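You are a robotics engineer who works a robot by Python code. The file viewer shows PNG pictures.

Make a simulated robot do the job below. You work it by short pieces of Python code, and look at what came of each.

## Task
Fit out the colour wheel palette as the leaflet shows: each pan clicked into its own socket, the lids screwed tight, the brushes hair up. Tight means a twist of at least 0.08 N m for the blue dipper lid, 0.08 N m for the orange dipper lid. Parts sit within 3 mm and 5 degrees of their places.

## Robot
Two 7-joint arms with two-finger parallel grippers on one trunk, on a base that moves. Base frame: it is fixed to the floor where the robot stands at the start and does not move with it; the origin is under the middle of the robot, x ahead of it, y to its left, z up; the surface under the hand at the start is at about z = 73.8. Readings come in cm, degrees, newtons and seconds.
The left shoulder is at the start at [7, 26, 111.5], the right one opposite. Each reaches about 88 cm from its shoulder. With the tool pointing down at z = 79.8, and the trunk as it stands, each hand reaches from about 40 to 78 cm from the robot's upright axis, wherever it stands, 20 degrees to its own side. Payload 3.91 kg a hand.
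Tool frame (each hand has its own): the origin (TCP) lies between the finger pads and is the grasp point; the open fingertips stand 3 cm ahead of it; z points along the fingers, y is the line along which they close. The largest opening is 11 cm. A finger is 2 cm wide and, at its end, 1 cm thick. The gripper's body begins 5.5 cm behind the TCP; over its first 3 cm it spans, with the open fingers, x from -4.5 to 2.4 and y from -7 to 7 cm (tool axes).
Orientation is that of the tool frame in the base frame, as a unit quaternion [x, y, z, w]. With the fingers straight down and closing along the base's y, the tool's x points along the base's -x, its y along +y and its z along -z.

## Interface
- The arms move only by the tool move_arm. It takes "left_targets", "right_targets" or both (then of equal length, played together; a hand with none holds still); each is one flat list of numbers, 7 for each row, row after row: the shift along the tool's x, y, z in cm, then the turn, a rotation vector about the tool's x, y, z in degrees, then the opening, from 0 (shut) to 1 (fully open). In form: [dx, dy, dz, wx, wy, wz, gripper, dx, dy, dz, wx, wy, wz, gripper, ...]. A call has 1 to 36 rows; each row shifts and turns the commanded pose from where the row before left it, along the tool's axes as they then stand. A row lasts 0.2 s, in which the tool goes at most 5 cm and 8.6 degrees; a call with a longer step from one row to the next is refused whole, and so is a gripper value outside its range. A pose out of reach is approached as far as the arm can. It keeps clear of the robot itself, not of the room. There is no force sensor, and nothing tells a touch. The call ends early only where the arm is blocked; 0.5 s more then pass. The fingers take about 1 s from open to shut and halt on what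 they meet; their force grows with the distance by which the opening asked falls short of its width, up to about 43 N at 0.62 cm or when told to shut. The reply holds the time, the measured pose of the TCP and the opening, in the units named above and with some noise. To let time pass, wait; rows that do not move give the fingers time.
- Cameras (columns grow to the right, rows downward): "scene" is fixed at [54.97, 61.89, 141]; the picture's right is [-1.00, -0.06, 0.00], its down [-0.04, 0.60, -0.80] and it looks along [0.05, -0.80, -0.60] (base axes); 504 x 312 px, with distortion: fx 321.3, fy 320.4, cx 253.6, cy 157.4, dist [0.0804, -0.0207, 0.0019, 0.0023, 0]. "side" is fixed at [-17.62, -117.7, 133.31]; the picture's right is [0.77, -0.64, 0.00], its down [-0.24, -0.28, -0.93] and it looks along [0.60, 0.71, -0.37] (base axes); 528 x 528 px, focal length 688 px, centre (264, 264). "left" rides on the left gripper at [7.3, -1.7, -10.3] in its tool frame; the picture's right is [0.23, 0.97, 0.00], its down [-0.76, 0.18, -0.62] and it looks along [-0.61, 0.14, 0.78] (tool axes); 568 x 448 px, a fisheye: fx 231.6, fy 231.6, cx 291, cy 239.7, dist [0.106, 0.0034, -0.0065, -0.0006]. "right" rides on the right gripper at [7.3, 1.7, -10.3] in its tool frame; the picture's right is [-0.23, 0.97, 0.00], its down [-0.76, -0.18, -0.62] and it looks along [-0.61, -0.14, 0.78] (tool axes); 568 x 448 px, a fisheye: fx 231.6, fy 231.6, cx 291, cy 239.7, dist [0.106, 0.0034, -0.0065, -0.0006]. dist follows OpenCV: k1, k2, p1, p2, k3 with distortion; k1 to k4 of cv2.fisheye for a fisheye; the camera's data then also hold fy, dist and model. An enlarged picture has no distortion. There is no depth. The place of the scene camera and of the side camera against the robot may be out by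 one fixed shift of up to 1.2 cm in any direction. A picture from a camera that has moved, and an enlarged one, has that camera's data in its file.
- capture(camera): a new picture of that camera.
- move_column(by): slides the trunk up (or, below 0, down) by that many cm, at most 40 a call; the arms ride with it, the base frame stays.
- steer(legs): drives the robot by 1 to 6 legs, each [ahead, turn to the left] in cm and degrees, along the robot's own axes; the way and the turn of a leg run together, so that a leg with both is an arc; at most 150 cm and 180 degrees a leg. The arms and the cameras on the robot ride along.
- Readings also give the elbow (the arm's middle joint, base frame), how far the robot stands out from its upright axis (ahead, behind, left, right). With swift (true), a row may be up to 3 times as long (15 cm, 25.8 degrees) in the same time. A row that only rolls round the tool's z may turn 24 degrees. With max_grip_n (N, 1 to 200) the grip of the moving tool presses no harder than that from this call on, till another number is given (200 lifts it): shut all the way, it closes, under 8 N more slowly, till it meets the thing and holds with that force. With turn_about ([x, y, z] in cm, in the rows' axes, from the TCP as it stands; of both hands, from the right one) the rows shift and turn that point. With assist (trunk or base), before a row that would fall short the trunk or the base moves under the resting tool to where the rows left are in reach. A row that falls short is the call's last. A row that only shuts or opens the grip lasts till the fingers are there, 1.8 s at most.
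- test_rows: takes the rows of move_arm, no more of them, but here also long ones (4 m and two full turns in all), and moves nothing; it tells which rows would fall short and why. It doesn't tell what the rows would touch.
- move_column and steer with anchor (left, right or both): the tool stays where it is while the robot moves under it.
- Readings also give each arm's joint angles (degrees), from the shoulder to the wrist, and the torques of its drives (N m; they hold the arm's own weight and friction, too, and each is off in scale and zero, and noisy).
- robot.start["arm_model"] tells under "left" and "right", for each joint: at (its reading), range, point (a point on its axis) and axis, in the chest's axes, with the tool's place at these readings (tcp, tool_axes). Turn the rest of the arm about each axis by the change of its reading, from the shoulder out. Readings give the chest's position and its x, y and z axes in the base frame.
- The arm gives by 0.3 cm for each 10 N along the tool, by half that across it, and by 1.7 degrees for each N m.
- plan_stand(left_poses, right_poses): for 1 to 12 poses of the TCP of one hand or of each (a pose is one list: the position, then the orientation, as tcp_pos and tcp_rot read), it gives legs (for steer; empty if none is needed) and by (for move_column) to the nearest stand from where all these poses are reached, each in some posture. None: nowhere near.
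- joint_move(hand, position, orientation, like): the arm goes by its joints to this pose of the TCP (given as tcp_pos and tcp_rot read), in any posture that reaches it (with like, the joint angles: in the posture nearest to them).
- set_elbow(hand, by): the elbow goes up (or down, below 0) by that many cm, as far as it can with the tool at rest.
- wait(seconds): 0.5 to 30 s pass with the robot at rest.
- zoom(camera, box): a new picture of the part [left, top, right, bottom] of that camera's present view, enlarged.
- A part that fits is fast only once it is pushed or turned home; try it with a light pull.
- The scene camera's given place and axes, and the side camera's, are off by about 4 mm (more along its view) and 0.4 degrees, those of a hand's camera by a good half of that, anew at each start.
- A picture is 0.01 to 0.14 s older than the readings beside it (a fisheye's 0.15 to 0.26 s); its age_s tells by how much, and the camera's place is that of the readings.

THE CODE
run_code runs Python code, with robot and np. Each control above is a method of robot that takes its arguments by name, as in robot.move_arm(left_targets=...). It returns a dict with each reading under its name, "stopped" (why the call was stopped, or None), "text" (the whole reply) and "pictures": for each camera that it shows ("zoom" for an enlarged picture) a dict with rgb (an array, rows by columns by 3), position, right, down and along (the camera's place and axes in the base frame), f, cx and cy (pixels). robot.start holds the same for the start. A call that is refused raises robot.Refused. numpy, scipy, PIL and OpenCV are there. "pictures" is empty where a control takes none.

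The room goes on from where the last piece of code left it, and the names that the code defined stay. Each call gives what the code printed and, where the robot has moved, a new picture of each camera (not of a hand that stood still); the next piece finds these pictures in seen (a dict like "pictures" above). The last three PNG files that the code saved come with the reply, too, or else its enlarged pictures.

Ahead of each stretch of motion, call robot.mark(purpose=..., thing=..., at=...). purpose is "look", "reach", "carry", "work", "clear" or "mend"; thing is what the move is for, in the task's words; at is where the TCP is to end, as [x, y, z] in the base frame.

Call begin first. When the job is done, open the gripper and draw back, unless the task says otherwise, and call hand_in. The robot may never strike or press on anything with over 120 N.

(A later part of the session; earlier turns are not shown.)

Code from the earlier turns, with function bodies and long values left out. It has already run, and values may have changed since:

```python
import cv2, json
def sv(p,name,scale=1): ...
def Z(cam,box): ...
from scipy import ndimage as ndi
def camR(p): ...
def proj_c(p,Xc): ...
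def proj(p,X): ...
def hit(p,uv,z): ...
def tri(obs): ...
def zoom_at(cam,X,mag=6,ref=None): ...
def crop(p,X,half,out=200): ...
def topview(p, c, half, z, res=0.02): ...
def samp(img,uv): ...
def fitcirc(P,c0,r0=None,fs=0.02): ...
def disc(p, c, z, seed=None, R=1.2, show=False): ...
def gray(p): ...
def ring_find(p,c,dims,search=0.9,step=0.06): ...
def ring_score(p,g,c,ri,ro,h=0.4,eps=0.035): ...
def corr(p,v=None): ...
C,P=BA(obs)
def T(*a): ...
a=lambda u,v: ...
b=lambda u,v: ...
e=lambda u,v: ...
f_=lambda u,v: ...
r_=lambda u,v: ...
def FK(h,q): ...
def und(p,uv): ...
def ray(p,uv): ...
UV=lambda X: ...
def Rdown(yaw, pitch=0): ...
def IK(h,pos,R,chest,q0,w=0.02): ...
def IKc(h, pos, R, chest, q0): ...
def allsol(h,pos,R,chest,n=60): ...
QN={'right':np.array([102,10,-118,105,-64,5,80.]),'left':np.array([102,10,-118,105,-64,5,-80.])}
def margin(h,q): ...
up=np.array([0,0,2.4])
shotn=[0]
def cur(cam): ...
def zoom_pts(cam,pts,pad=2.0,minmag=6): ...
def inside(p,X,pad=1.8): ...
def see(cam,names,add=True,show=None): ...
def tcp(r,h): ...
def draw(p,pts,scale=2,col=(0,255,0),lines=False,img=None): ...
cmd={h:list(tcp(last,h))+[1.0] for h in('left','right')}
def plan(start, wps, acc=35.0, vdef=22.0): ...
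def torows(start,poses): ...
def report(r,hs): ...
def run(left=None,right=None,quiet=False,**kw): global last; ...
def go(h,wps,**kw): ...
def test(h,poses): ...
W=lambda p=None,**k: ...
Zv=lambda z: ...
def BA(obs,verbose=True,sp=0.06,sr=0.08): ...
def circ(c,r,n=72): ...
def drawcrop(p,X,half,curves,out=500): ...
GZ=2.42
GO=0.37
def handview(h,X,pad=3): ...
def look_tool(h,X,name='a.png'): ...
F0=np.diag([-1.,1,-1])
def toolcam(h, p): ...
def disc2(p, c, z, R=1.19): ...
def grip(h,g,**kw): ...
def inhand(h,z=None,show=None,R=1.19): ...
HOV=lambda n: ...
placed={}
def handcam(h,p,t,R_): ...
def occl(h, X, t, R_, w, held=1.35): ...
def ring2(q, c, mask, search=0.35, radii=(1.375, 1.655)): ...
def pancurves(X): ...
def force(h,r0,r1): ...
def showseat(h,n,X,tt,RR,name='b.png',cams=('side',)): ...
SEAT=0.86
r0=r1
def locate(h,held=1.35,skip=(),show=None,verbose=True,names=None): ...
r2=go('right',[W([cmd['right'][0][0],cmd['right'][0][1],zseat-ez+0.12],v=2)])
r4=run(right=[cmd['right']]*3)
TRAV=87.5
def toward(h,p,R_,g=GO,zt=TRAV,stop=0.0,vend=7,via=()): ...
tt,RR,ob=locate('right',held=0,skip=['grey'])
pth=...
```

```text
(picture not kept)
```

```python
TA=[('right','blue',P['blue']+up,Rdown(70)),('right','orange',P['orange']+up,Rdown(70)),('right','orange',P['orange']+Zv(8),Rdown(70)),('right','tan',P['tan']+up,Rdown(10)),('right','tan',P['tan']+Zv(6),Rdown(10)),('right','green',P['green']+up,Rdown(15)),('right','Spink',P['Spink']+up,Rdown(70)),
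('left','red',P['red']+up,Rdown(60)),('left','yellow',P['yellow']+up,Rdown(70)),('left','Steal',P['Steal']+up,Rdown(70))]
for zc in (111.4,115,118,121):
    print(zc,[(n,round(margin(h,q).min()),round(q[1]),round(e_,1)) for h,n,X,R_ in TA for q,e_,el in [IKc(h,X,R_,(np.array([22.5,-2.3,zc]),-12.15),QN[h])]])
q=handcam('right',zoom_pts('right',placed['grey'],pad=1.8),tt,RR)
X=placed['grey']
sv(np.hstack([drawcrop(q,X,2.0,[circ(X,1.195),circ(P['Sgrey'],1.65),circ(P['Sgrey'],1.3)],750),drawcrop(corr(zoom_pts('side',X)),X-Zv(.5),2.0,[circ(X,1.195),circ(P['Sgrey'],1.65),circ(P['Sgrey'],1.3)],750)]),'a.png')
```

```text
111.4 [('blue', 6, 57, np.float64(0.0)), ('orange', 6, 78, np.float64(0.0)), ('orange', 1, 78, np.float64(0.0)), ('tan', 1, 89, np.float64(0.0)), ('tan', 1, 84, np.float64(1.3)), ('green', 16, -6, np.float64(0.0)), ('Spink', 9, -14, np.float64(0.0)), ('red', 4, 6, np.float64(0.0)), ('yellow', 4, 50, np.float64(0.0)), ('Steal', 7, -16, np.float64(0.0))]
115 [('blue', 9, 58, np.float64(0.0)), ('orange', 10, 77, np.float64(0.0)), ('orange', 4, 78, np.float64(0.0)), ('tan', 8, 88, np.float64(0.0)), ('tan', 1, 89, np.float64(0.0)), ('green', 16, -7, np.float64(0.0)), ('Spink', 9, -14, np.float64(0.0)), ('red', 7, 6, np.float64(0.0)), ('yellow', 7, 50, np.float64(0.0)), ('Steal', 7, -16, np.float64(0.0))]
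118 [('blue', 12, 58, np.float64(0.0)), ('orange', 13, 76, np.float64(0.0)), ('orange', 7, 78, np.float64(0.0)), ('tan', 14, 86, np.float64(0.0)), ('tan', 7, 88, np.float64(0.0)), ('green', 15, -8, np.float64(0.0)), ('Spink', 8, -15, np.float64(0.0)), ('red', 11, 6, np.float64(0.0)), ('yellow', 11, 50, np.float64(0.0)), ('Steal', 6, -17, np.float64(0.0))]
121 [('blue', 16, 57, np.float64(0.0)), ('orange', 17, 75, np.float64(0.0)), ('orange', 10, 77, np.float64(0.0)), ('tan', 19, 84, np.float64(0.0)), ('tan', 13, 87, np.float64(0.0)), ('green', 13, -10, np.float64(0.0)), ('Spink', 8, -15, np.float64(0.0)), ('red', 14, 7, np.float64(0.0)), ('yellow', 15, 50, np.float64(0.0)), ('Steal', 6, -17, np.float64(0.0))]
at 32 s; pictures: a.png
```

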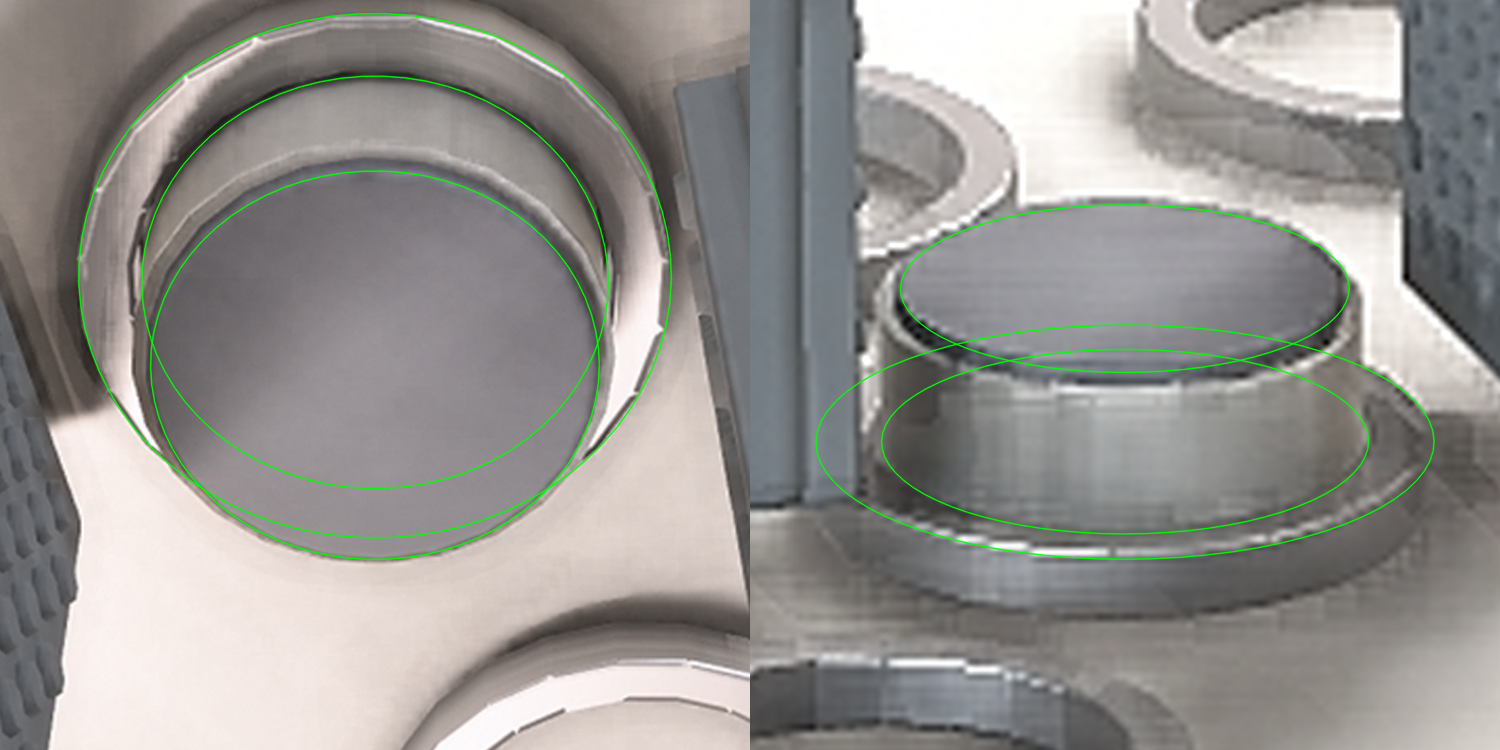

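```python
robot.mark(purpose='clear',thing='grey pan',at=(cmd['right'][0]+Zv(9)).tolist())
r=robot.move_column(by=9); last=r; shotn[0]+=1
for h in cmd: cmd[h][0]=cmd[h][0]+Zv(9)
report(r,['right','left'])
pth=plan(cmd['right'],[W(P['tan']+[0.6,2,8.5],R=Rdown(10),g=GO,b=4),W(P['tan']+Zv(5.5),b=1.5,v=14),W(P['tan']+Zv(GZ),v=7)])
print(len(pth),test('right',pth))
```

```text
right t 33.6 tcp [ 68.08 -14.89  90.82] err [ 0.087  0.028 -0.16 ] rot [0.03 0.16 0.21] w 3.6 
   q [102.0, 1.4, -114.5, 100.2, -64.3, 7.7, 105.5] tau [21.36, 1.45, 8.81, -1.57, -0.2, 0.31, -0.13] chest z 120.47
left t 33.6 tcp [ 64.75  15.95 104.08] err [ 0.133  0.034 -0.234] rot [-0.13  0.19  0.05] w 4.1 
   q [126.9, 41.7, -115.8, 140.7, -69.1, 17.2, -91.9] tau [22.44, -3.18, 7.81, -1.96, -0.04, 0.05, -0.1] chest z 120.47
17 every row is in reach
at 34 s; pictures: scene, right, left, side
```

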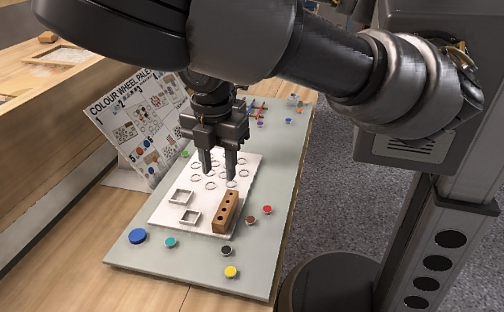

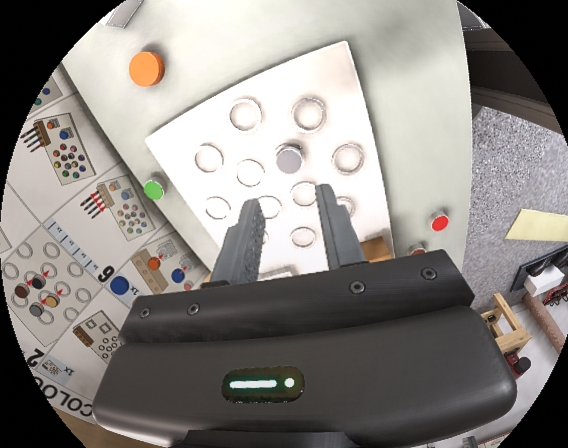

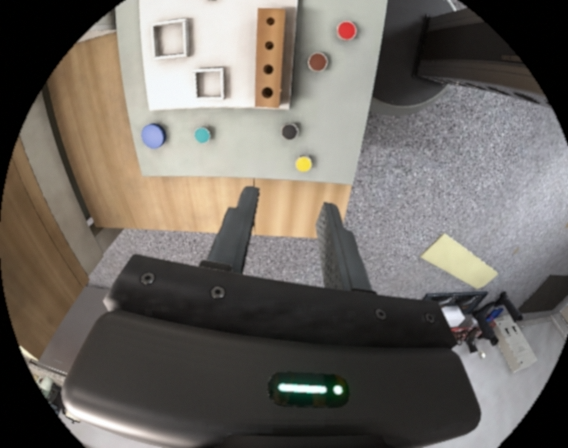

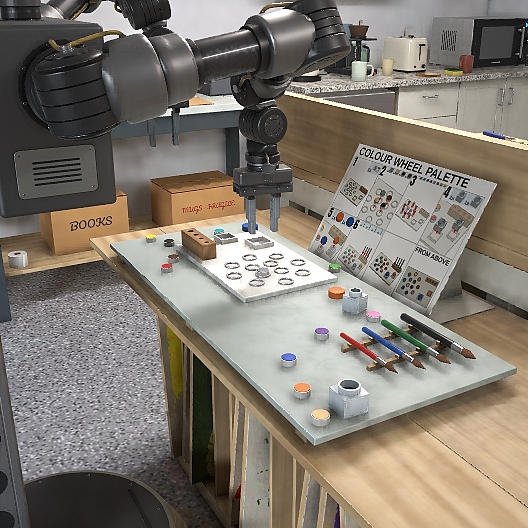

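```python
REST=2
def arrive(h,pth,other=None):
    kw={h:pth+[pth[-1]]*REST}
    if other is not None: kw['left' if h=='right' else 'right']=other
    return run(**kw)
def grab(h,n):
    t,R_=tcp(last,h); dz=t[2]-P[n][2]
    p=zoom_pts(h,P[n],pad=2.2); q=toolcam(h,p)
    c,rr,med,fr,col=disc(q,[0,0],-dz,seed=1)
    print('pan in tool',c,round(rr,3),round(fr,2),col.round())
    assert fr>0.6 and abs(rr-1.195)<0.06 and np.hypot(*c[:2])<0.7
    d=cmd[h][1]@F0@np.array([c[0],c[1],0])+Zv(GZ-dz)
    p0=cmd[h][0]
    pth=plan(cmd[h],[W(p0+[d[0],d[1],d[2]*0.55],v=5,b=0.4),W(p0+d,v=4)])
    run(**{h:pth+[[pth[-1][0],pth[-1][1],0.0]]})
    t,R_=tcp(last,h); zin=t[2]-P[n][2]
    c,rr,fr,pg=inhand(h,-zin,show='a.png'); print('in hand',c,round(rr,3),round(fr,2))
    held[h]=dict(n=n,c=c,zin=zin,rr=rr,ok=fr>0.55 and abs(rr-1.195)<0.05)
held={}
robot.mark(purpose='reach',thing='tan pan',at=(P['tan']+Zv(GZ)).tolist())
pth=plan(cmd['right'],[W(P['tan']+[0.6,2,8.5],R=Rdown(10),g=GO,b=4),W(P['tan']+Zv(6),b=1.5,v=14),W(P['tan']+Zv(GZ+1.5),v=9)])
arrive('right',pth)
grab('right','tan')
```

```text
right t 37.4 tcp [ 41.31 -59.25  82.08] err [ 0.019 -0.023 -0.173] rot [0.   0.   0.21] w 4.02 
   q [99.6, 85.0, -129.4, 119.7, -63.1, -13.6, 98.8] tau [8.27, -2.18, 8.14, 0.81, -0.13, 0.12, -0.01] chest z 120.47
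pan in tool [ 0.166 -0.089 -3.747] 1.211 0.86 [192. 152. 107.]
right t 39.0 tcp [ 41.51 -59.3   80.8 ] err [ 0.041 -0.014 -0.125] rot [0.   0.   0.33] w 2.42 
   q [93.2, 84.0, -124.9, 118.3, -61.2, -14.2, 98.1] tau [8.32, -1.11, 7.78, 0.62, -0.13, 0.11, -0.09] chest z 120.29
in hand [-0.111  0.01  -2.467] 1.236 0.55
at 39 s; pictures: scene, right, side, a.png
```

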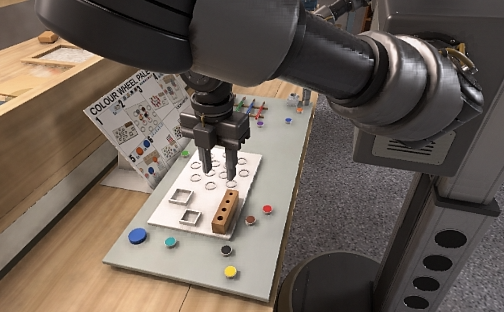

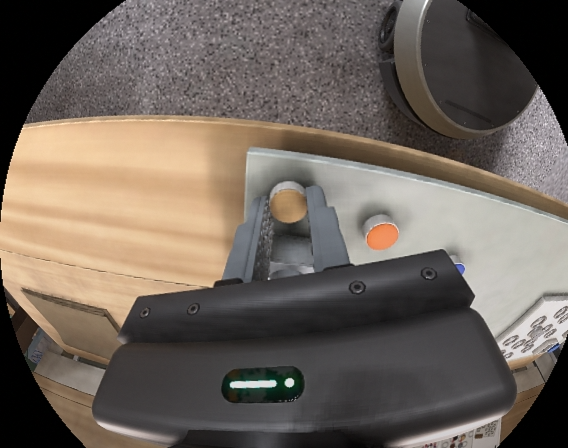

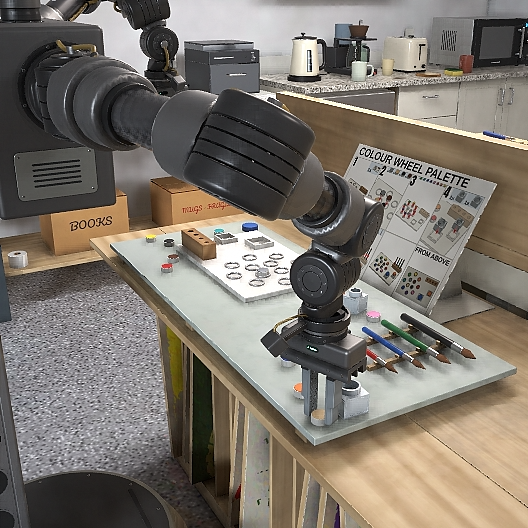

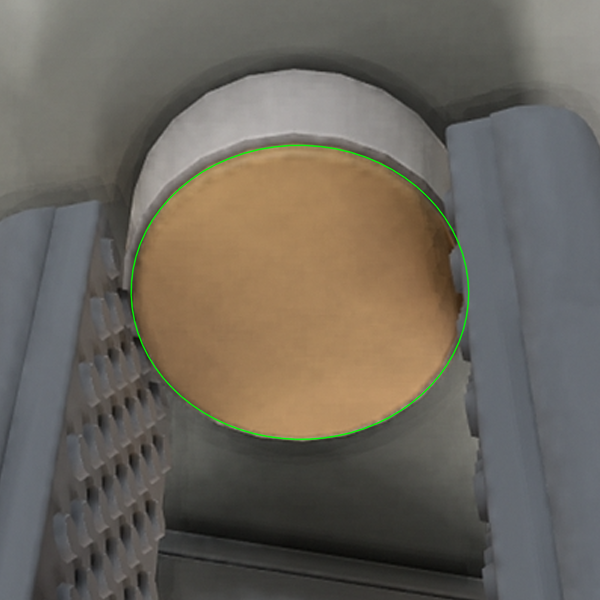

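```python
def panfit(h,zin):
    p=zoom_pts(h,cmd[h][0]+cmd[h][1]@np.array([0,0,zin+0.5]),pad=2.2); q=toolcam(h,p)
    img=cv2.GaussianBlur(np.log(np.asarray(p['rgb']).astype(np.float32)+15),(0,0),0.8)
    a0=np.arctan2(q['position'][1],q['position'][0])
    arcs=[(a0+np.radians(np.linspace(-50,50,50)),1.285,-1.18),(a0+np.radians(np.linspace(-50,50,50)),1.195,-0.08),(np.pi+a0*0.3+np.radians(np.linspace(-40,40,50)),1.19,0.0)]
    xs=np.arange(-0.4,0.4,0.005); out=[]
    for a,r_,dz in arcs:
        u=np.c_[np.cos(a),np.sin(a),0*a]; sc=[]
        for x in xs:
            C=np.array([x,0,-zin+dz])
            sc.append(np.mean(np.sqrt(np.linalg.norm(samp(img,proj(q,C+u*(r_+0.015)))-samp(img,proj(q,C+u*(r_-0.015))),axis=1))))
        out.append(np.array(sc))
    tot=sum(ndi.gaussian_filter1d(o,4) for o in out); x0=xs[tot.argmax()]
    near=np.abs(xs-x0)<0.06
    each=[xs[near][o[near].argmax()] for o in out]
    return x0,np.round(each,3),p
def carry(h,n,yaw=70,zt=86.0,via=(),other=None):
    robot.mark(purpose='carry',thing=n+' pan',at=(P['S'+n]+Zv(SEAT+GZ)).tolist())
    zin=held[h]['zin']; x0,each,p=panfit(h,zin); print('x in hand',round(x0,3),each)
    t,R_=tcp(last,h); ez=t[2]-cmd[h][0][2]
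    tgt=P['S'+n]+Zv(1.18+0.65+zin-ez)-Rdown(yaw)@F0@np.array([x0,0,0])-BIAS[h]
    pth=toward(h,tgt,Rdown(yaw),g=0,zt=zt,via=via,vend=8)
    tx=test(h,pth); assert tx.startswith('every'),tx
    arrive(h,pth,other)
    return aim(h,n)
def aim(h,n,cams=('side',)):
    zin=held[h]['zin']; x0,each,p=panfit(h,zin); x=0.5*each[0]+0.5*x0
    tt,RR,res=locate(h,skip=[n])
    X=tt+RR@np.array([-x,0,zin]); d=P['S'+n]+Zv(SEAT)-X
    print('x in hand',round(x0,3),each,'to go',d,'cam-cmd',tt-cmd[h][0])
    held[h].update(d=d,x=x,off=tt-cmd[h][0],ez=tcp(last,h)[0][2]-cmd[h][0][2],r0=last)
    showseat(h,n,X,tt,RR,cams=cams)
    return d
BIAS={'right':np.zeros(3),'left':np.zeros(3)}
carry('right','tan',zt=87.3,via=[W([44,-50,87.3],R=Rdown(22),b=5)])
```

```text
x in hand -0.1 [-0.095 -0.12  -0.155]
right t 43.1 tcp [ 72.43 -15.57  82.99] err [-0.     0.04  -0.062] rot [-0.12 -0.23  0.05] w 2.42 
   q [89.8, -0.5, -114.6, 82.1, -65.6, 2.9, 91.0] tau [21.93, 0.2, 8.9, -0.78, -0.08, 0.14, -0.07] chest z 120.52
locate [-0.07   0.118 -0.061 -0.055  0.007  0.11 ] {'blue': 0.9, 'teal': 2.2, 'green': 3.7, 'yellow': 1.3, 'orange': 2.5, 'brown': 1.1}
x in hand -0.1 [-0.095 -0.155 -0.155] to go [ 0.06  -0.153 -0.972] cam-cmd [-0.07   0.158 -0.123]
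at 43 s; pictures: scene, right, side, b.png
```

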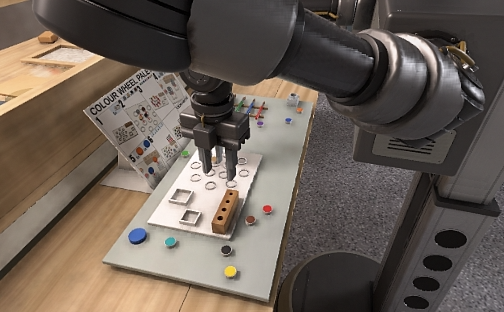

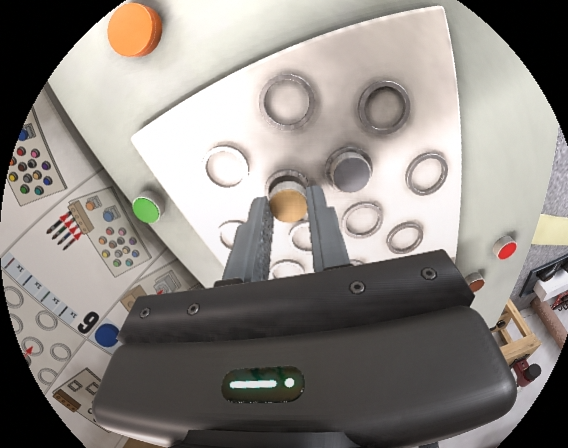

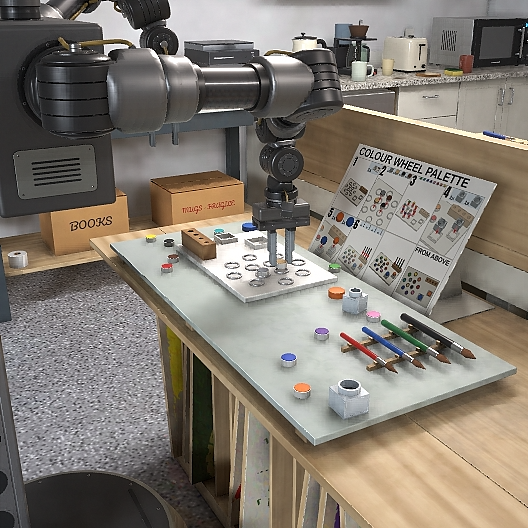

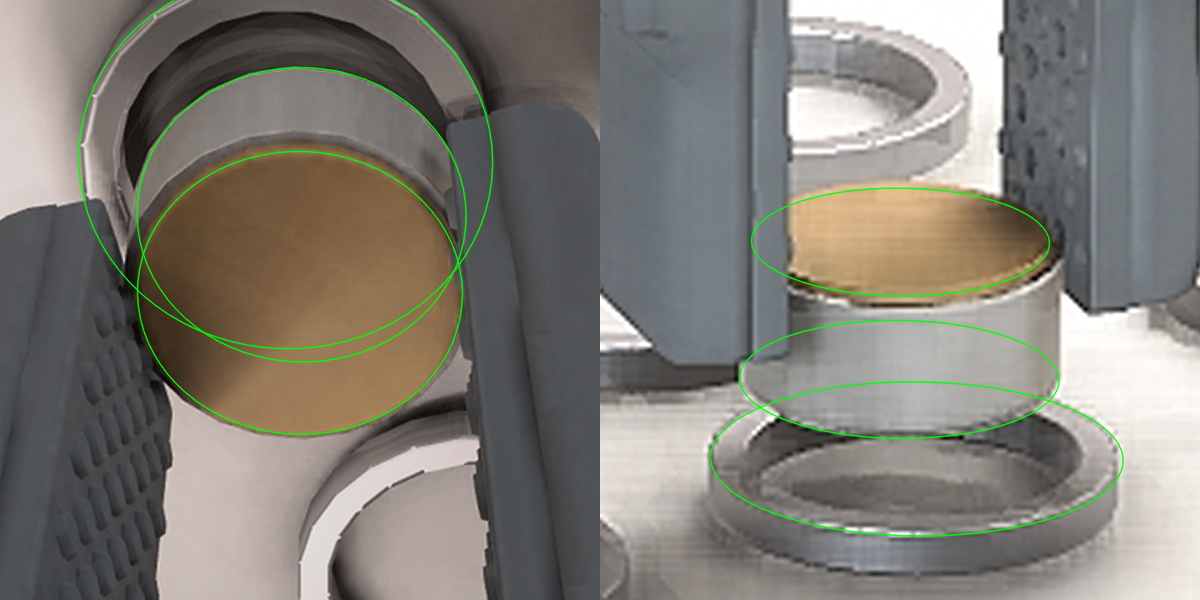

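```python
def press(h,n,over=0.85,pull=0.29,cams=('side',)):
    H=held[h]; d=H['d']; p0=cmd[h][0].copy()
    robot.mark(purpose='work',thing=n+' pan',at=(P['S'+n]+Zv(SEAT+H['zin'])).tolist())
    pth=plan(cmd[h],[W(p0+[d[0],d[1],-0.2],v=2,b=0.1),W(p0+d-Zv(over),v=2.0)])
    r1=run(**{h:pth+[pth[-1]]}); z1=r1[h+'_tcp_pos'][2]; print('   press force',force(h,H['r0'],r1))
    t1,R1,res=locate(h,skip=[n]); X=t1+R1@np.array([-H['x'],0,H['zin']]); print('   pressed: pan-seat',X-P['S'+n]-Zv(SEAT))
    H.update(t1=t1,r1=r1)
    if X[2]-P['S'+n][2]-SEAT>0.2:
        showseat(h,n,X,t1,R1,cams=cams); print('NOT IN'); return False
    zn=t1[2]-H['off'][2]
    pth=plan(cmd[h],[W([cmd[h][0][0],cmd[h][0][1],zn+pull],v=2.5)])
    r2=run(**{h:pth+[pth[-1]]*2}); print('   pull force',force(h,H['r0'],r2))
    t2,R2,res=locate(h,skip=[n]); print('   moved under pull',t2-t1,'reading',round(r2[h+'_tcp_pos'][2]-z1,2))
    H.update(t2=t2,r2=r2)
    showseat(h,n,P['S'+n]+Zv(0.88),t2,R2,cams=cams)
    return abs(r2[h+'_tcp_pos'][2]-z1)<0.06 and t2[2]-t1[2]<0.08
print(press('right','tan'))
```

```text
right t 44.6 tcp [ 72.48 -15.68  82.04] err [-0.01   0.082  0.81 ] rot [-0.07  0.09  0.21] w 2.42 
   q [88.5, -0.7, -115.1, 80.3, -65.1, 2.7, 89.7] tau [15.45, -1.2, 5.43, -1.53, 0.71, -0.53, -0.06] chest z 120.62
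   press force [  4.526   2.792 -18.494]
locate [-0.05   0.07  -0.084  0.033  0.003 -0.015] {'blue': 0.4, 'teal': 0.5, 'green': 4.1, 'yellow': 0.4, 'brown': 0.2}
   pressed: pan-seat [-0.004  0.    -0.001]
right t 45.9 tcp [ 72.47 -15.68  82.27] err [-0.02   0.082 -0.099] rot [-0.09 -0.07  0.05] w 2.42 
   q [88.9, -0.3, -114.7, 81.4, -65.4, 2.4, 90.3] tau [22.97, -0.02, 8.02, -0.95, -0.43, 0.06, -0.03] chest z 120.53
   pull force [-0.103 -1.043  1.323]
locate [-0.031  0.031 -0.051  0.043  0.016  0.081] {'blue': 1.0, 'teal': 0.4, 'green': 3.4, 'yellow': 0.6, 'brown': 0.0}
   moved under pull [ 0.009 -0.039  0.263] reading 0.23
False
at 46 s; pictures: scene, right, side, b.png
```

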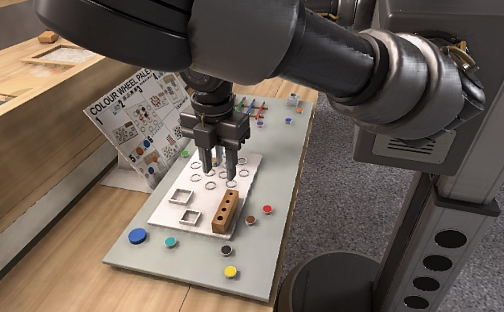

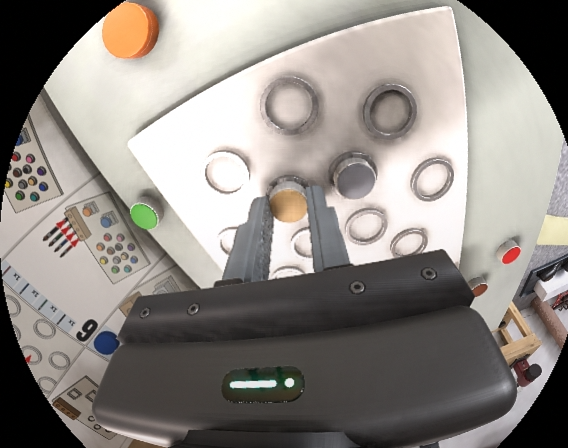

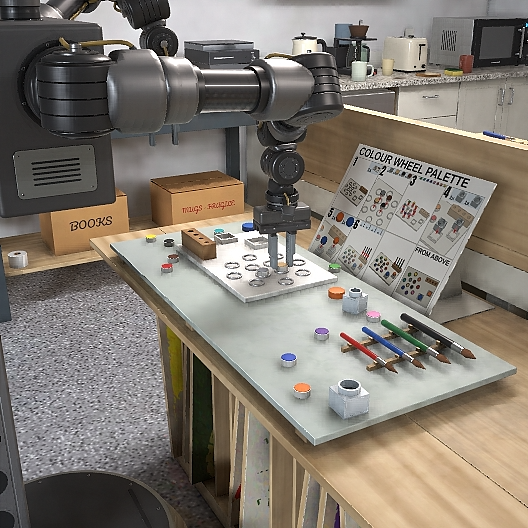

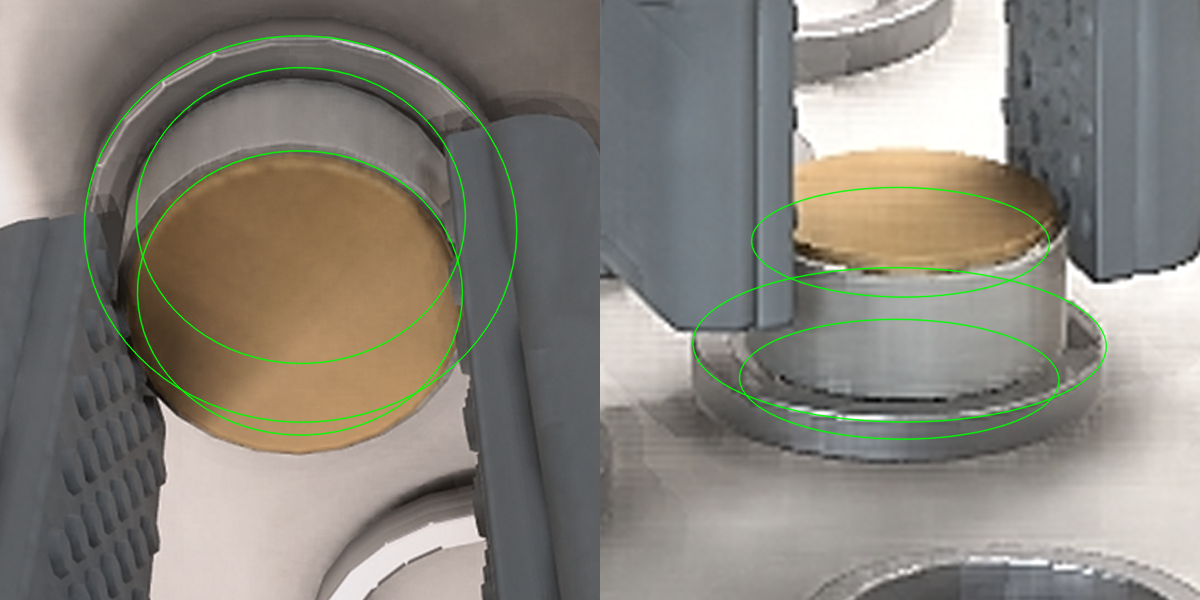

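```python
def repress(h,n,over=0.85,pull=0.13):
    H=held[h]; p0=cmd[h][0].copy()
    robot.mark(purpose='work',thing=n+' pan',at=(P['S'+n]+Zv(SEAT+H['zin'])).tolist())
    dxy=(H['t1']-H['t2'])*[1,1,0]
    pth=plan(cmd[h],[W(p0+dxy+Zv(1.3),v=4)]); arrive(h,pth)
    aim(h,n); return press(h,n,over,pull)
print(repress('right','tan'))
```

```text
right t 47.0 tcp [ 72.52 -15.72  83.6 ] err [ 0.039  0.003 -0.069] rot [-0.19 -0.13  0.05] w 2.42 
   q [90.2, 0.0, -113.7, 82.5, -66.5, 3.0, 90.9] tau [21.78, -0.99, 8.48, -1.35, -0.07, 0.15, -0.1] chest z 120.53
locate [-0.027  0.016 -0.002  0.035  0.022  0.243] {'blue': 1.3, 'teal': 0.7, 'green': 1.3, 'yellow': 2.6, 'orange': 0.8, 'brown': 1.2}
x in hand -0.1 [-0.095 -0.155 -0.155] to go [-0.068  0.098 -1.642] cam-cmd [ 0.011  0.019 -0.071]
right t 48.7 tcp [ 72.5  -15.61  81.94] err [0.087 0.014 0.763] rot [-0.12 -0.23 -0.04] w 2.42 
   q [88.3, -0.5, -114.5, 80.8, -65.5, 1.8, 89.9] tau [14.12, -0.91, 5.3, 0.06, 0.46, 0.24, -0.04] chest z 120.54
   press force [ -1.521   0.752 -15.534]
locate [-0.095  0.001  0.012 -0.02  -0.001  0.094] {'blue': 0.7, 'teal': 6.1, 'green': 4.0, 'yellow': 0.1, 'brown': 0.4}
   pressed: pan-seat [-0.015 -0.003 -0.005]
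right t 49.8 tcp [ 72.52 -15.61  81.94] err [ 0.107  0.014 -0.213] rot [-0.25 -0.04  0.05] w 2.42 
   q [88.3, -0.5, -114.3, 80.9, -65.9, 1.9, 90.0] tau [22.75, -1.4, 9.72, -0.91, 0.68, 0.16, -0.09] chest z 120.61
   pull force [0.004 1.497 2.538]
locate [-0.091  0.017 -0.005  0.036  0.027  0.069] {'blue': 0.4, 'teal': 0.2, 'green': 3.4, 'yellow': 0.9, 'brown': 0.1}
   moved under pull [ 0.025  0.016 -0.017] reading 0.0
True
at 50 s; pictures: scene, right, side, b.png
```

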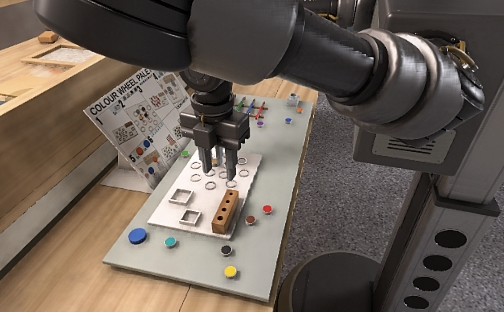

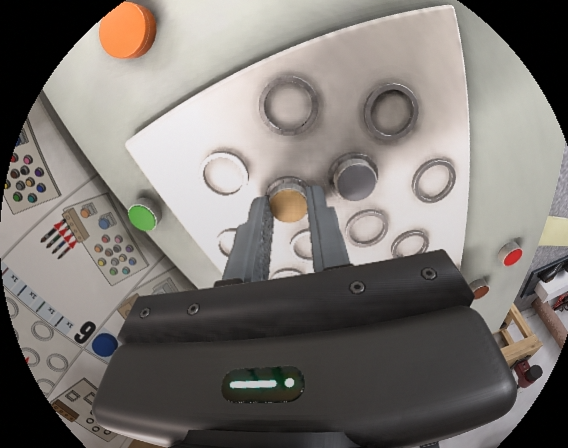

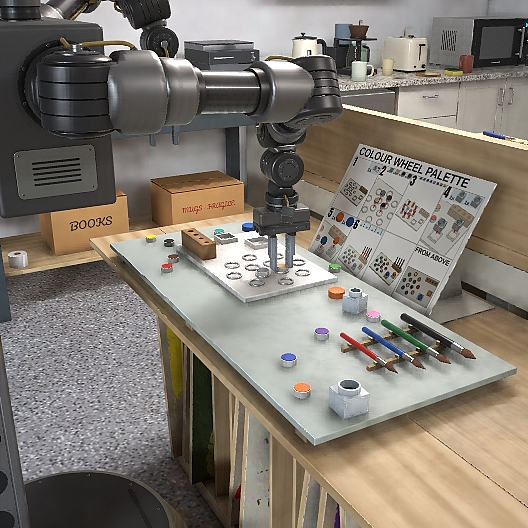

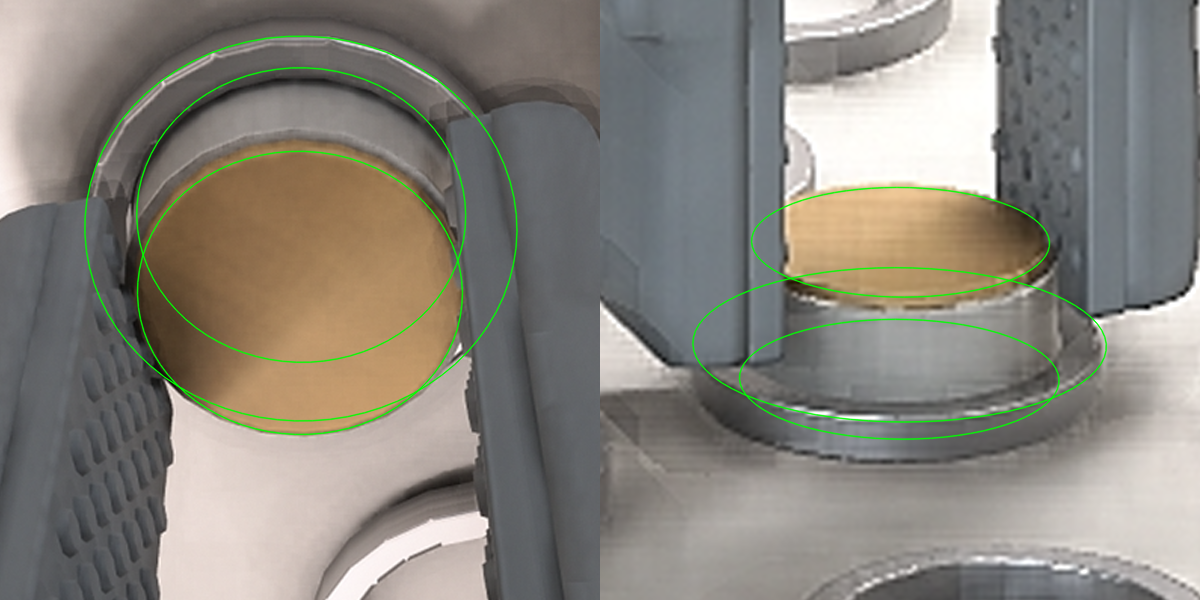

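```python
def release(h,n,g=0.33):
    robot.mark(purpose='clear',thing=n+' pan',at=(cmd[h][0]+Zv(5)).tolist())
    H=held[h]; r=grip(h,g,quiet=True)
    t3,R3,res=locate(h,held=0,skip=[n],verbose=False)
    print('   sprang by',t3-H['t2'],'reading',np.array(r[h+'_tcp_pos'])-H['r2'][h+'_tcp_pos'],'cam-cmd',t3-cmd[h][0])
    placed[n]=P['S'+n]+Zv(0.86)
    if n!='grey':
        q=handcam(h,zoom_pts(h,placed[n],pad=2),t3,R3); c,rr,med,fr,col=disc(q,placed[n],placed[n][2],seed=1); print('   pan off its socket by',(c-placed[n])[:2],round(rr,3))
    OFF[h]=t3-cmd[h][0]
OFF={}
release('right','tan')
WAITR=np.array([74,-40,90.])
pr=plan(cmd['right'],[W(cmd['right'][0]+Zv(6),b=3,v=14),W(WAITR,R=Rdown(30),g=GO)])
robot.mark(purpose='reach',thing='black pan',at=(P['black']+Zv(GZ)).tolist())
pl=plan(cmd['left'],[W(P['black']+Zv(8),v=20),W(P['black']+Zv(GZ+1.5),v=9)])
print(test('right',pr),test('left',pl))
arrive('left',pl,pr)
grab('left','black')
```

```text
sprang by [0.01  0.108 0.119] reading [-0.08  0.12  0.19] cam-cmd [ 0.026  0.14  -0.098]
   pan off its socket by [0.016 0.01 ] 1.201
every row is in reach every row is in reach
left t 53.6 tcp [64.7  15.9  82.09] err [ 0.012 -0.132 -0.163] rot [ 0.16 -0.03  0.05] w 4.1 
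   q [92.9, 37.7, -125.6, 128.4, -61.1, -18.4, -102.6] tau [24.78, 0.28, 7.46, 1.18, 0.03, -0.03, -0.05] chest z 120.34
right t 53.6 tcp [ 73.86 -39.99  89.89] err [-0.14  0.01 -0.11] rot [ 0.2  -0.3  -0.09] w 4.04 
   q [97.2, 28.7, -112.6, 85.3, -71.1, 7.9, 104.6] tau [22.16, -1.13, 8.54, -1.05, -0.07, 0.06, -0.1] chest z 120.34
pan in tool [-0.123 -0.002 -3.757] 1.25 0.83 [38. 37. 35.]
left t 55.1 tcp [64.82 15.93 80.86] err [ 0.172  0.014 -0.055] rot [ 0.07 -0.09  0.05] w 2.41 
   q [90.9, 37.5, -125.7, 126.8, -60.3, -19.5, -103.9] tau [25.59, 0.59, 7.49, 1.04, 0.01, -0.05, -0.12] chest z 120.34
in hand [ 0.012 -0.019 -2.527] 1.258 0.98
at 55 s; pictures: scene, right, left, side, a.png
```

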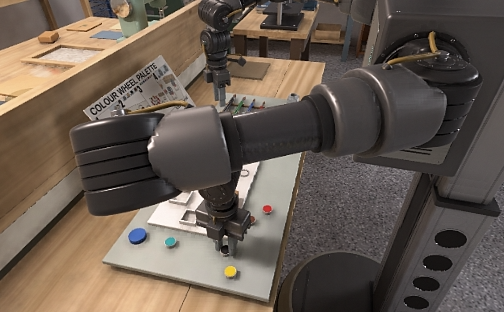

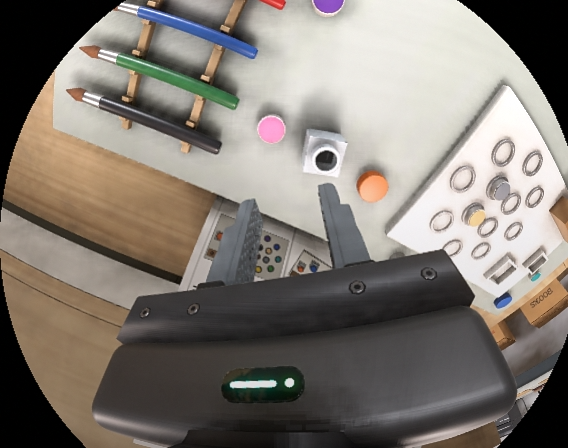

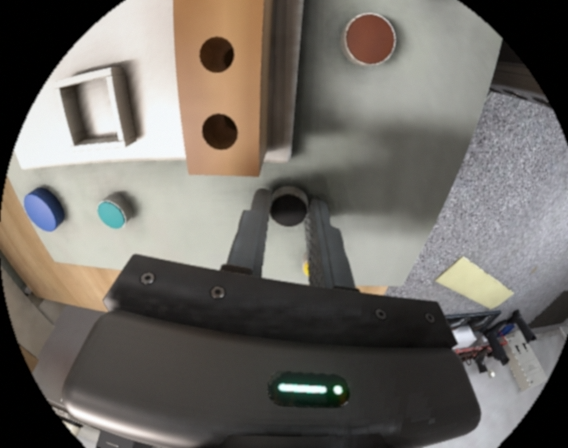

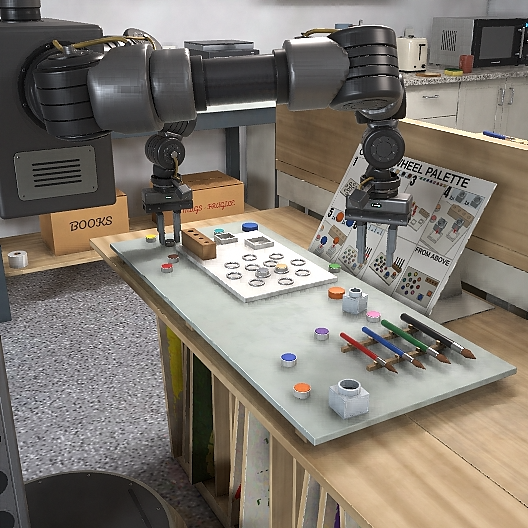

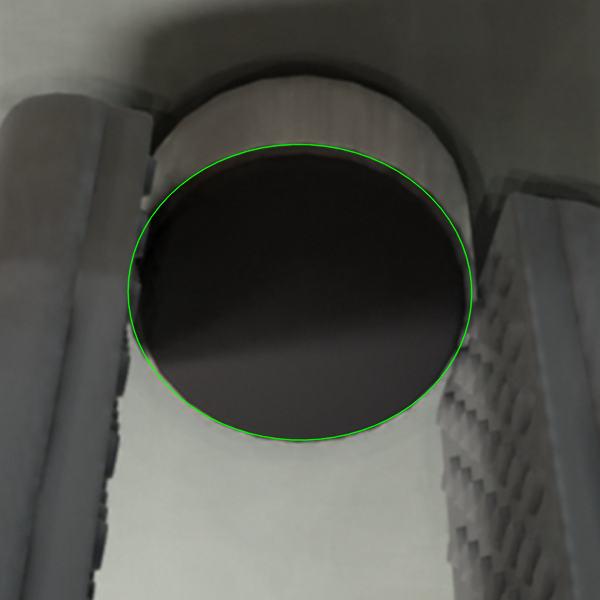

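```python
keep={}
tR,RRr=tcp(last,'right')
for k,X,pad in (('dipS',[72,-37.2,79.5],3.5),('lidO',[74.3,-30.4,78],2.5),('pink',P['pink'],2),('brK',[72.7,-55.5,78.5],10),('brG',[66,-53,78.5],10)):
    keep['w1',k]=handcam('right',zoom_pts('right',np.array(X,float),pad=pad),tR,RRr)
carry('left','black',zt=88.0)
```

```text
x in hand 0.065 [0.08  0.06  0.015]
left t 58.3 tcp [ 73.38 -11.34  82.78] err [ 0.161 -0.013 -0.262] rot [ 0.07 -0.09  0.05] w 2.41 
   q [91.8, -2.3, -118.5, 82.0, -62.0, 5.6, -102.6] tau [32.62, 1.29, 8.39, -1.16, 0.05, -0.04, -0.13] chest z 120.37
locate [-0.086  0.054  0.014 -0.14   0.023  0.056] {'blue': 2.1, 'teal': 0.8, 'green': 1.5, 'yellow': 1.2, 'orange': 0.8, 'purple': 0.2, 'tan': 0.4, 'brown': 0.8}
x in hand 0.06 [0.075 0.055 0.015] to go [-0.08  -0.04  -0.777] cam-cmd [ 0.076  0.041 -0.248]
at 58 s; pictures: scene, left, side, b.png
```

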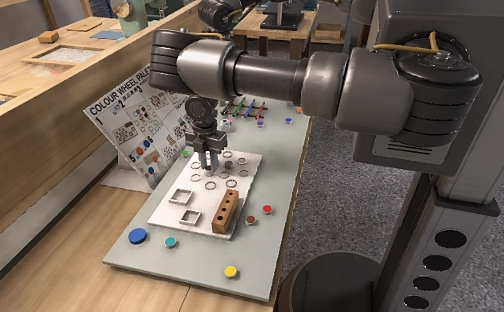

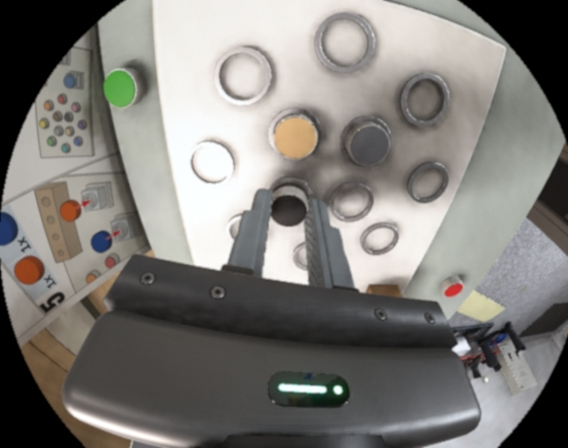

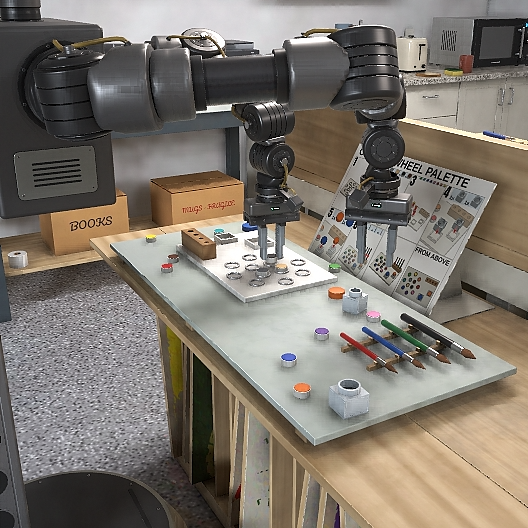

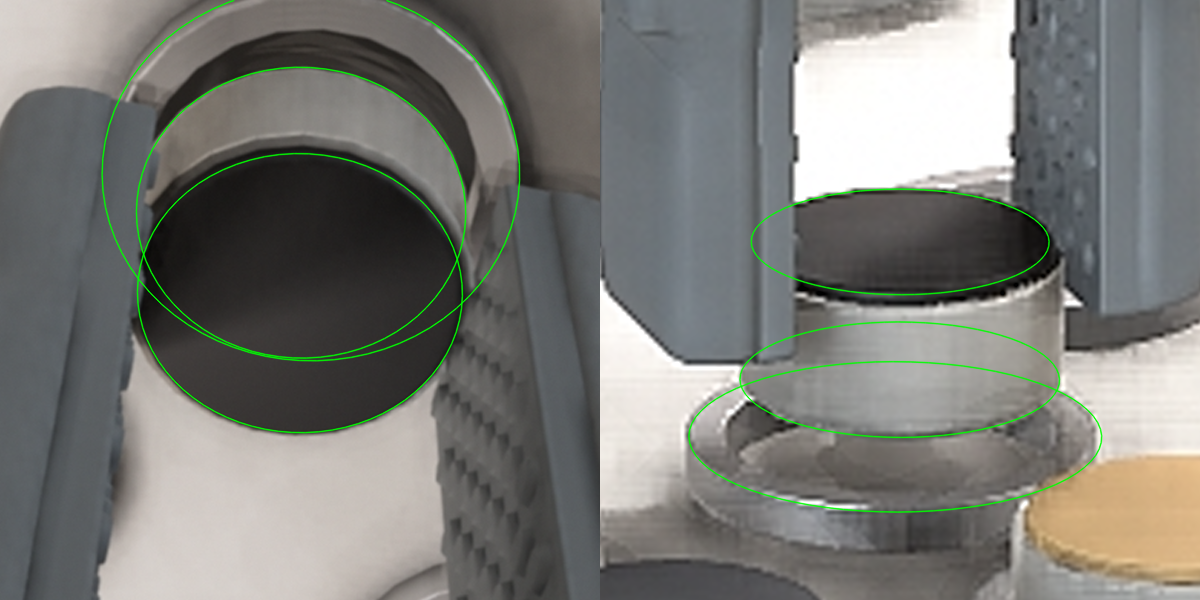

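```python
held['left']['d']+=np.array([-0.02,0.016,0])
ok=press('left','black',pull=0.13); print(ok)
```

```text
left t 59.6 tcp [ 73.18 -11.46  81.96] err [ 0.061 -0.109  0.545] rot [ 0.29 -0.22  0.21] w 2.41 
   q [90.9, -2.7, -119.0, 81.0, -61.6, 5.1, -103.1] tau [23.24, 0.35, 4.55, -0.67, 0.77, -0.4, -0.13] chest z 120.42
   press force [  0.961  -3.081 -22.418]
locate [ 0.037  0.13   0.017 -0.046  0.027  0.014] {'blue': 0.6, 'teal': 0.9, 'green': 4.8, 'yellow': 4.6, 'orange': 1.0, 'purple': 0.6, 'tan': 1.1, 'brown': 4.4}
   pressed: pan-seat [ 0.007  0.01  -0.04 ]
left t 60.7 tcp [ 73.18 -11.46  81.96] err [ 0.061 -0.109 -0.395] rot [ 0.13 -0.19  0.05] w 2.41 
   q [91.0, -2.5, -118.9, 81.7, -61.7, 4.9, -102.6] tau [32.82, -0.15, 9.67, -0.49, 0.32, 0.47, -0.11] chest z 120.41
   pull force [-2.601 -1.284  2.436]
locate [ 0.021  0.135  0.041 -0.087  0.039  0.159] {'blue': 1.4, 'teal': 3.0, 'green': 1.6, 'yellow': 1.4, 'orange': 2.3, 'purple': 0.7, 'tan': 0.5, 'brown': 3.5}
   moved under pull [-0.016  0.005  0.024] reading 0.0
True
at 61 s; pictures: scene, left, side, b.png
```

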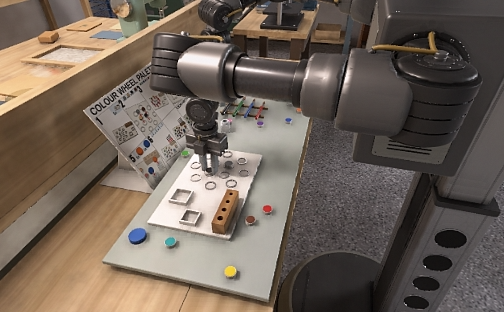

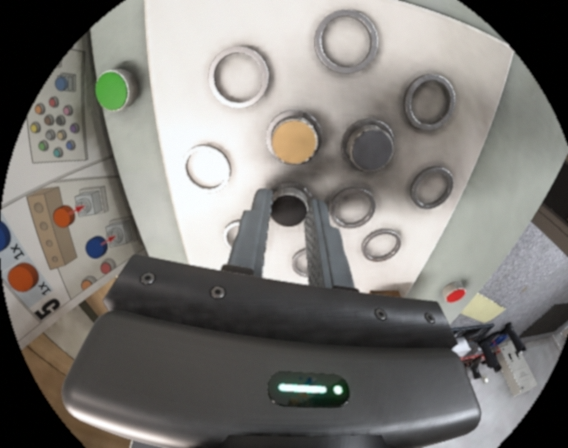

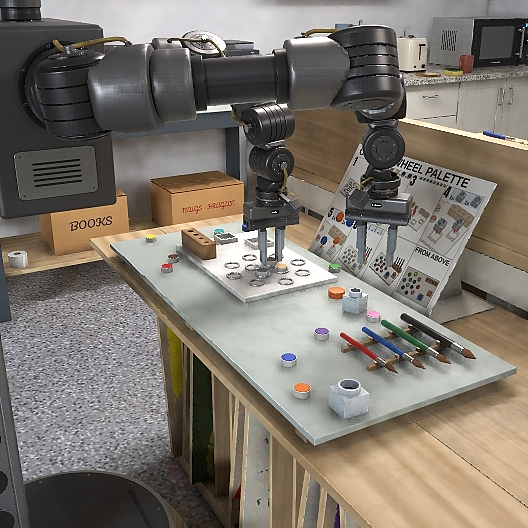

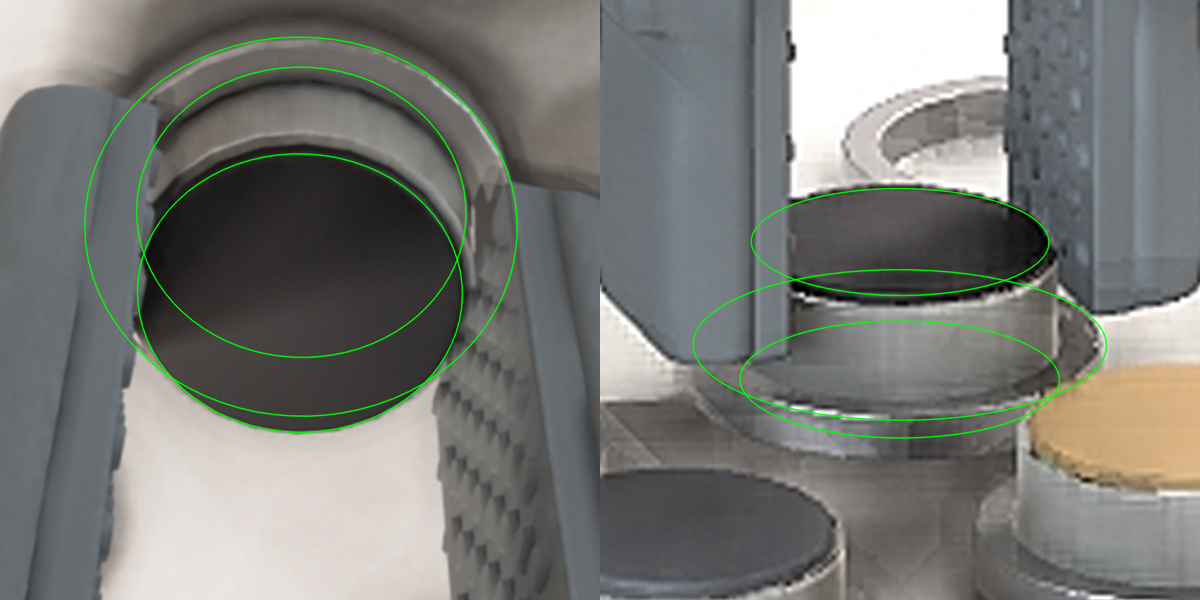

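```python
release('left','black')
def fetch(h,n,yaw,zt=86.0,via=(),other=None,g=GO):
    robot.mark(purpose='reach',thing=n+' pan',at=(P[n]+Zv(GZ)).tolist())
    pth=toward(h,P[n]+Zv(GZ+1.6),Rdown(yaw),zt=zt,via=via,vend=10,g=g)
    tx=test(h,pth); assert tx.startswith('every'),tx
    arrive(h,pth,other); grab(h,n)
def grab(h,n):
    t,R_=tcp(last,h); dz=t[2]-P[n][2]
    p=zoom_pts(h,P[n],pad=2.2); q=toolcam(h,p)
    c,rr,med,fr,col=disc(q,[0,0],-dz,seed=1)
    print('pan in tool',c,round(rr,3),round(fr,2),col.round())
    assert fr>0.55 and abs(rr-1.21)<0.07 and np.hypot(*c[:2])<0.7
    d=cmd[h][1]@F0@np.array([c[0],c[1],0])+Zv(GZ-dz)
    p0=cmd[h][0]
    pth=plan(cmd[h],[W(p0+[d[0],d[1],d[2]*0.55],v=5,b=0.4),W(p0+d,v=4)])
    run(**{h:pth+[[pth[-1][0],pth[-1][1],0.0]]})
    t,R_=tcp(last,h); zin=0.5*(t[2]-P[n][2]+GZ)
    assert 2.25<last[h+'_grip_width']<2.6
    held[h]=dict(n=n,zin=zin); print('zin',zin)
fetch('left','brown',35,zt=87.5)
carry('left','brown',yaw=35,zt=88.0)
```

```text
sprang by [-0.164 -0.054  0.133] reading [-0.1   0.    0.19] cam-cmd [-0.081 -0.027 -0.222]
   pan off its socket by [-0.014 -0.021] 1.235
left t 64.2 tcp [59.63  6.42 82.01] err [-0.035 -0.097 -0.343] rot [0.11 0.03 0.02] w 4.03 
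   q [90.3, 17.0, -125.1, 129.7, -61.6, -21.2, -115.6] tau [27.21, 1.82, 6.97, 1.85, 0.0, -0.08, -0.02] chest z 121.28
pan in tool [ 0.084  0.013 -3.677] 1.176 0.92 [119.  82.  71.]
left t 65.9 tcp [59.66  6.54 80.82] err [-0.066 -0.037 -0.275] rot [-0.03  0.11  0.02] w 2.36 
   q [88.6, 17.2, -125.6, 128.1, -61.1, -22.4, -117.4] tau [26.7, 0.8, 6.79, 1.64, 0.0, -0.07, -0.07] chest z 121.28
zin 2.453701084718566
x in hand -0.07 [-0.025 -0.075 -0.1  ]
left t 68.6 tcp [ 68.79 -10.42  82.91] err [-0.059 -0.035 -0.278] rot [-0.03  0.11  0.02] w 2.36 
   q [92.6, -1.6, -119.4, 93.0, -60.5, 1.1, -128.6] tau [31.81, 2.07, 8.97, 0.05, -0.01, -0.13, -0.02] chest z 120.88
locate [ 0.028  0.062 -0.044  0.01  -0.036  0.106] {'blue': 1.4, 'teal': 1.1, 'green': 0.8, 'yellow': 0.5, 'orange': 1.0, 'purple': 0.9, 'tan': 0.9}
x in hand -0.065 [-0.03  -0.08  -0.095] to go [ 0.015 -0.039 -0.923] cam-cmd [-0.03   0.027 -0.323]
at 69 s; pictures: scene, left, side, b.png
```

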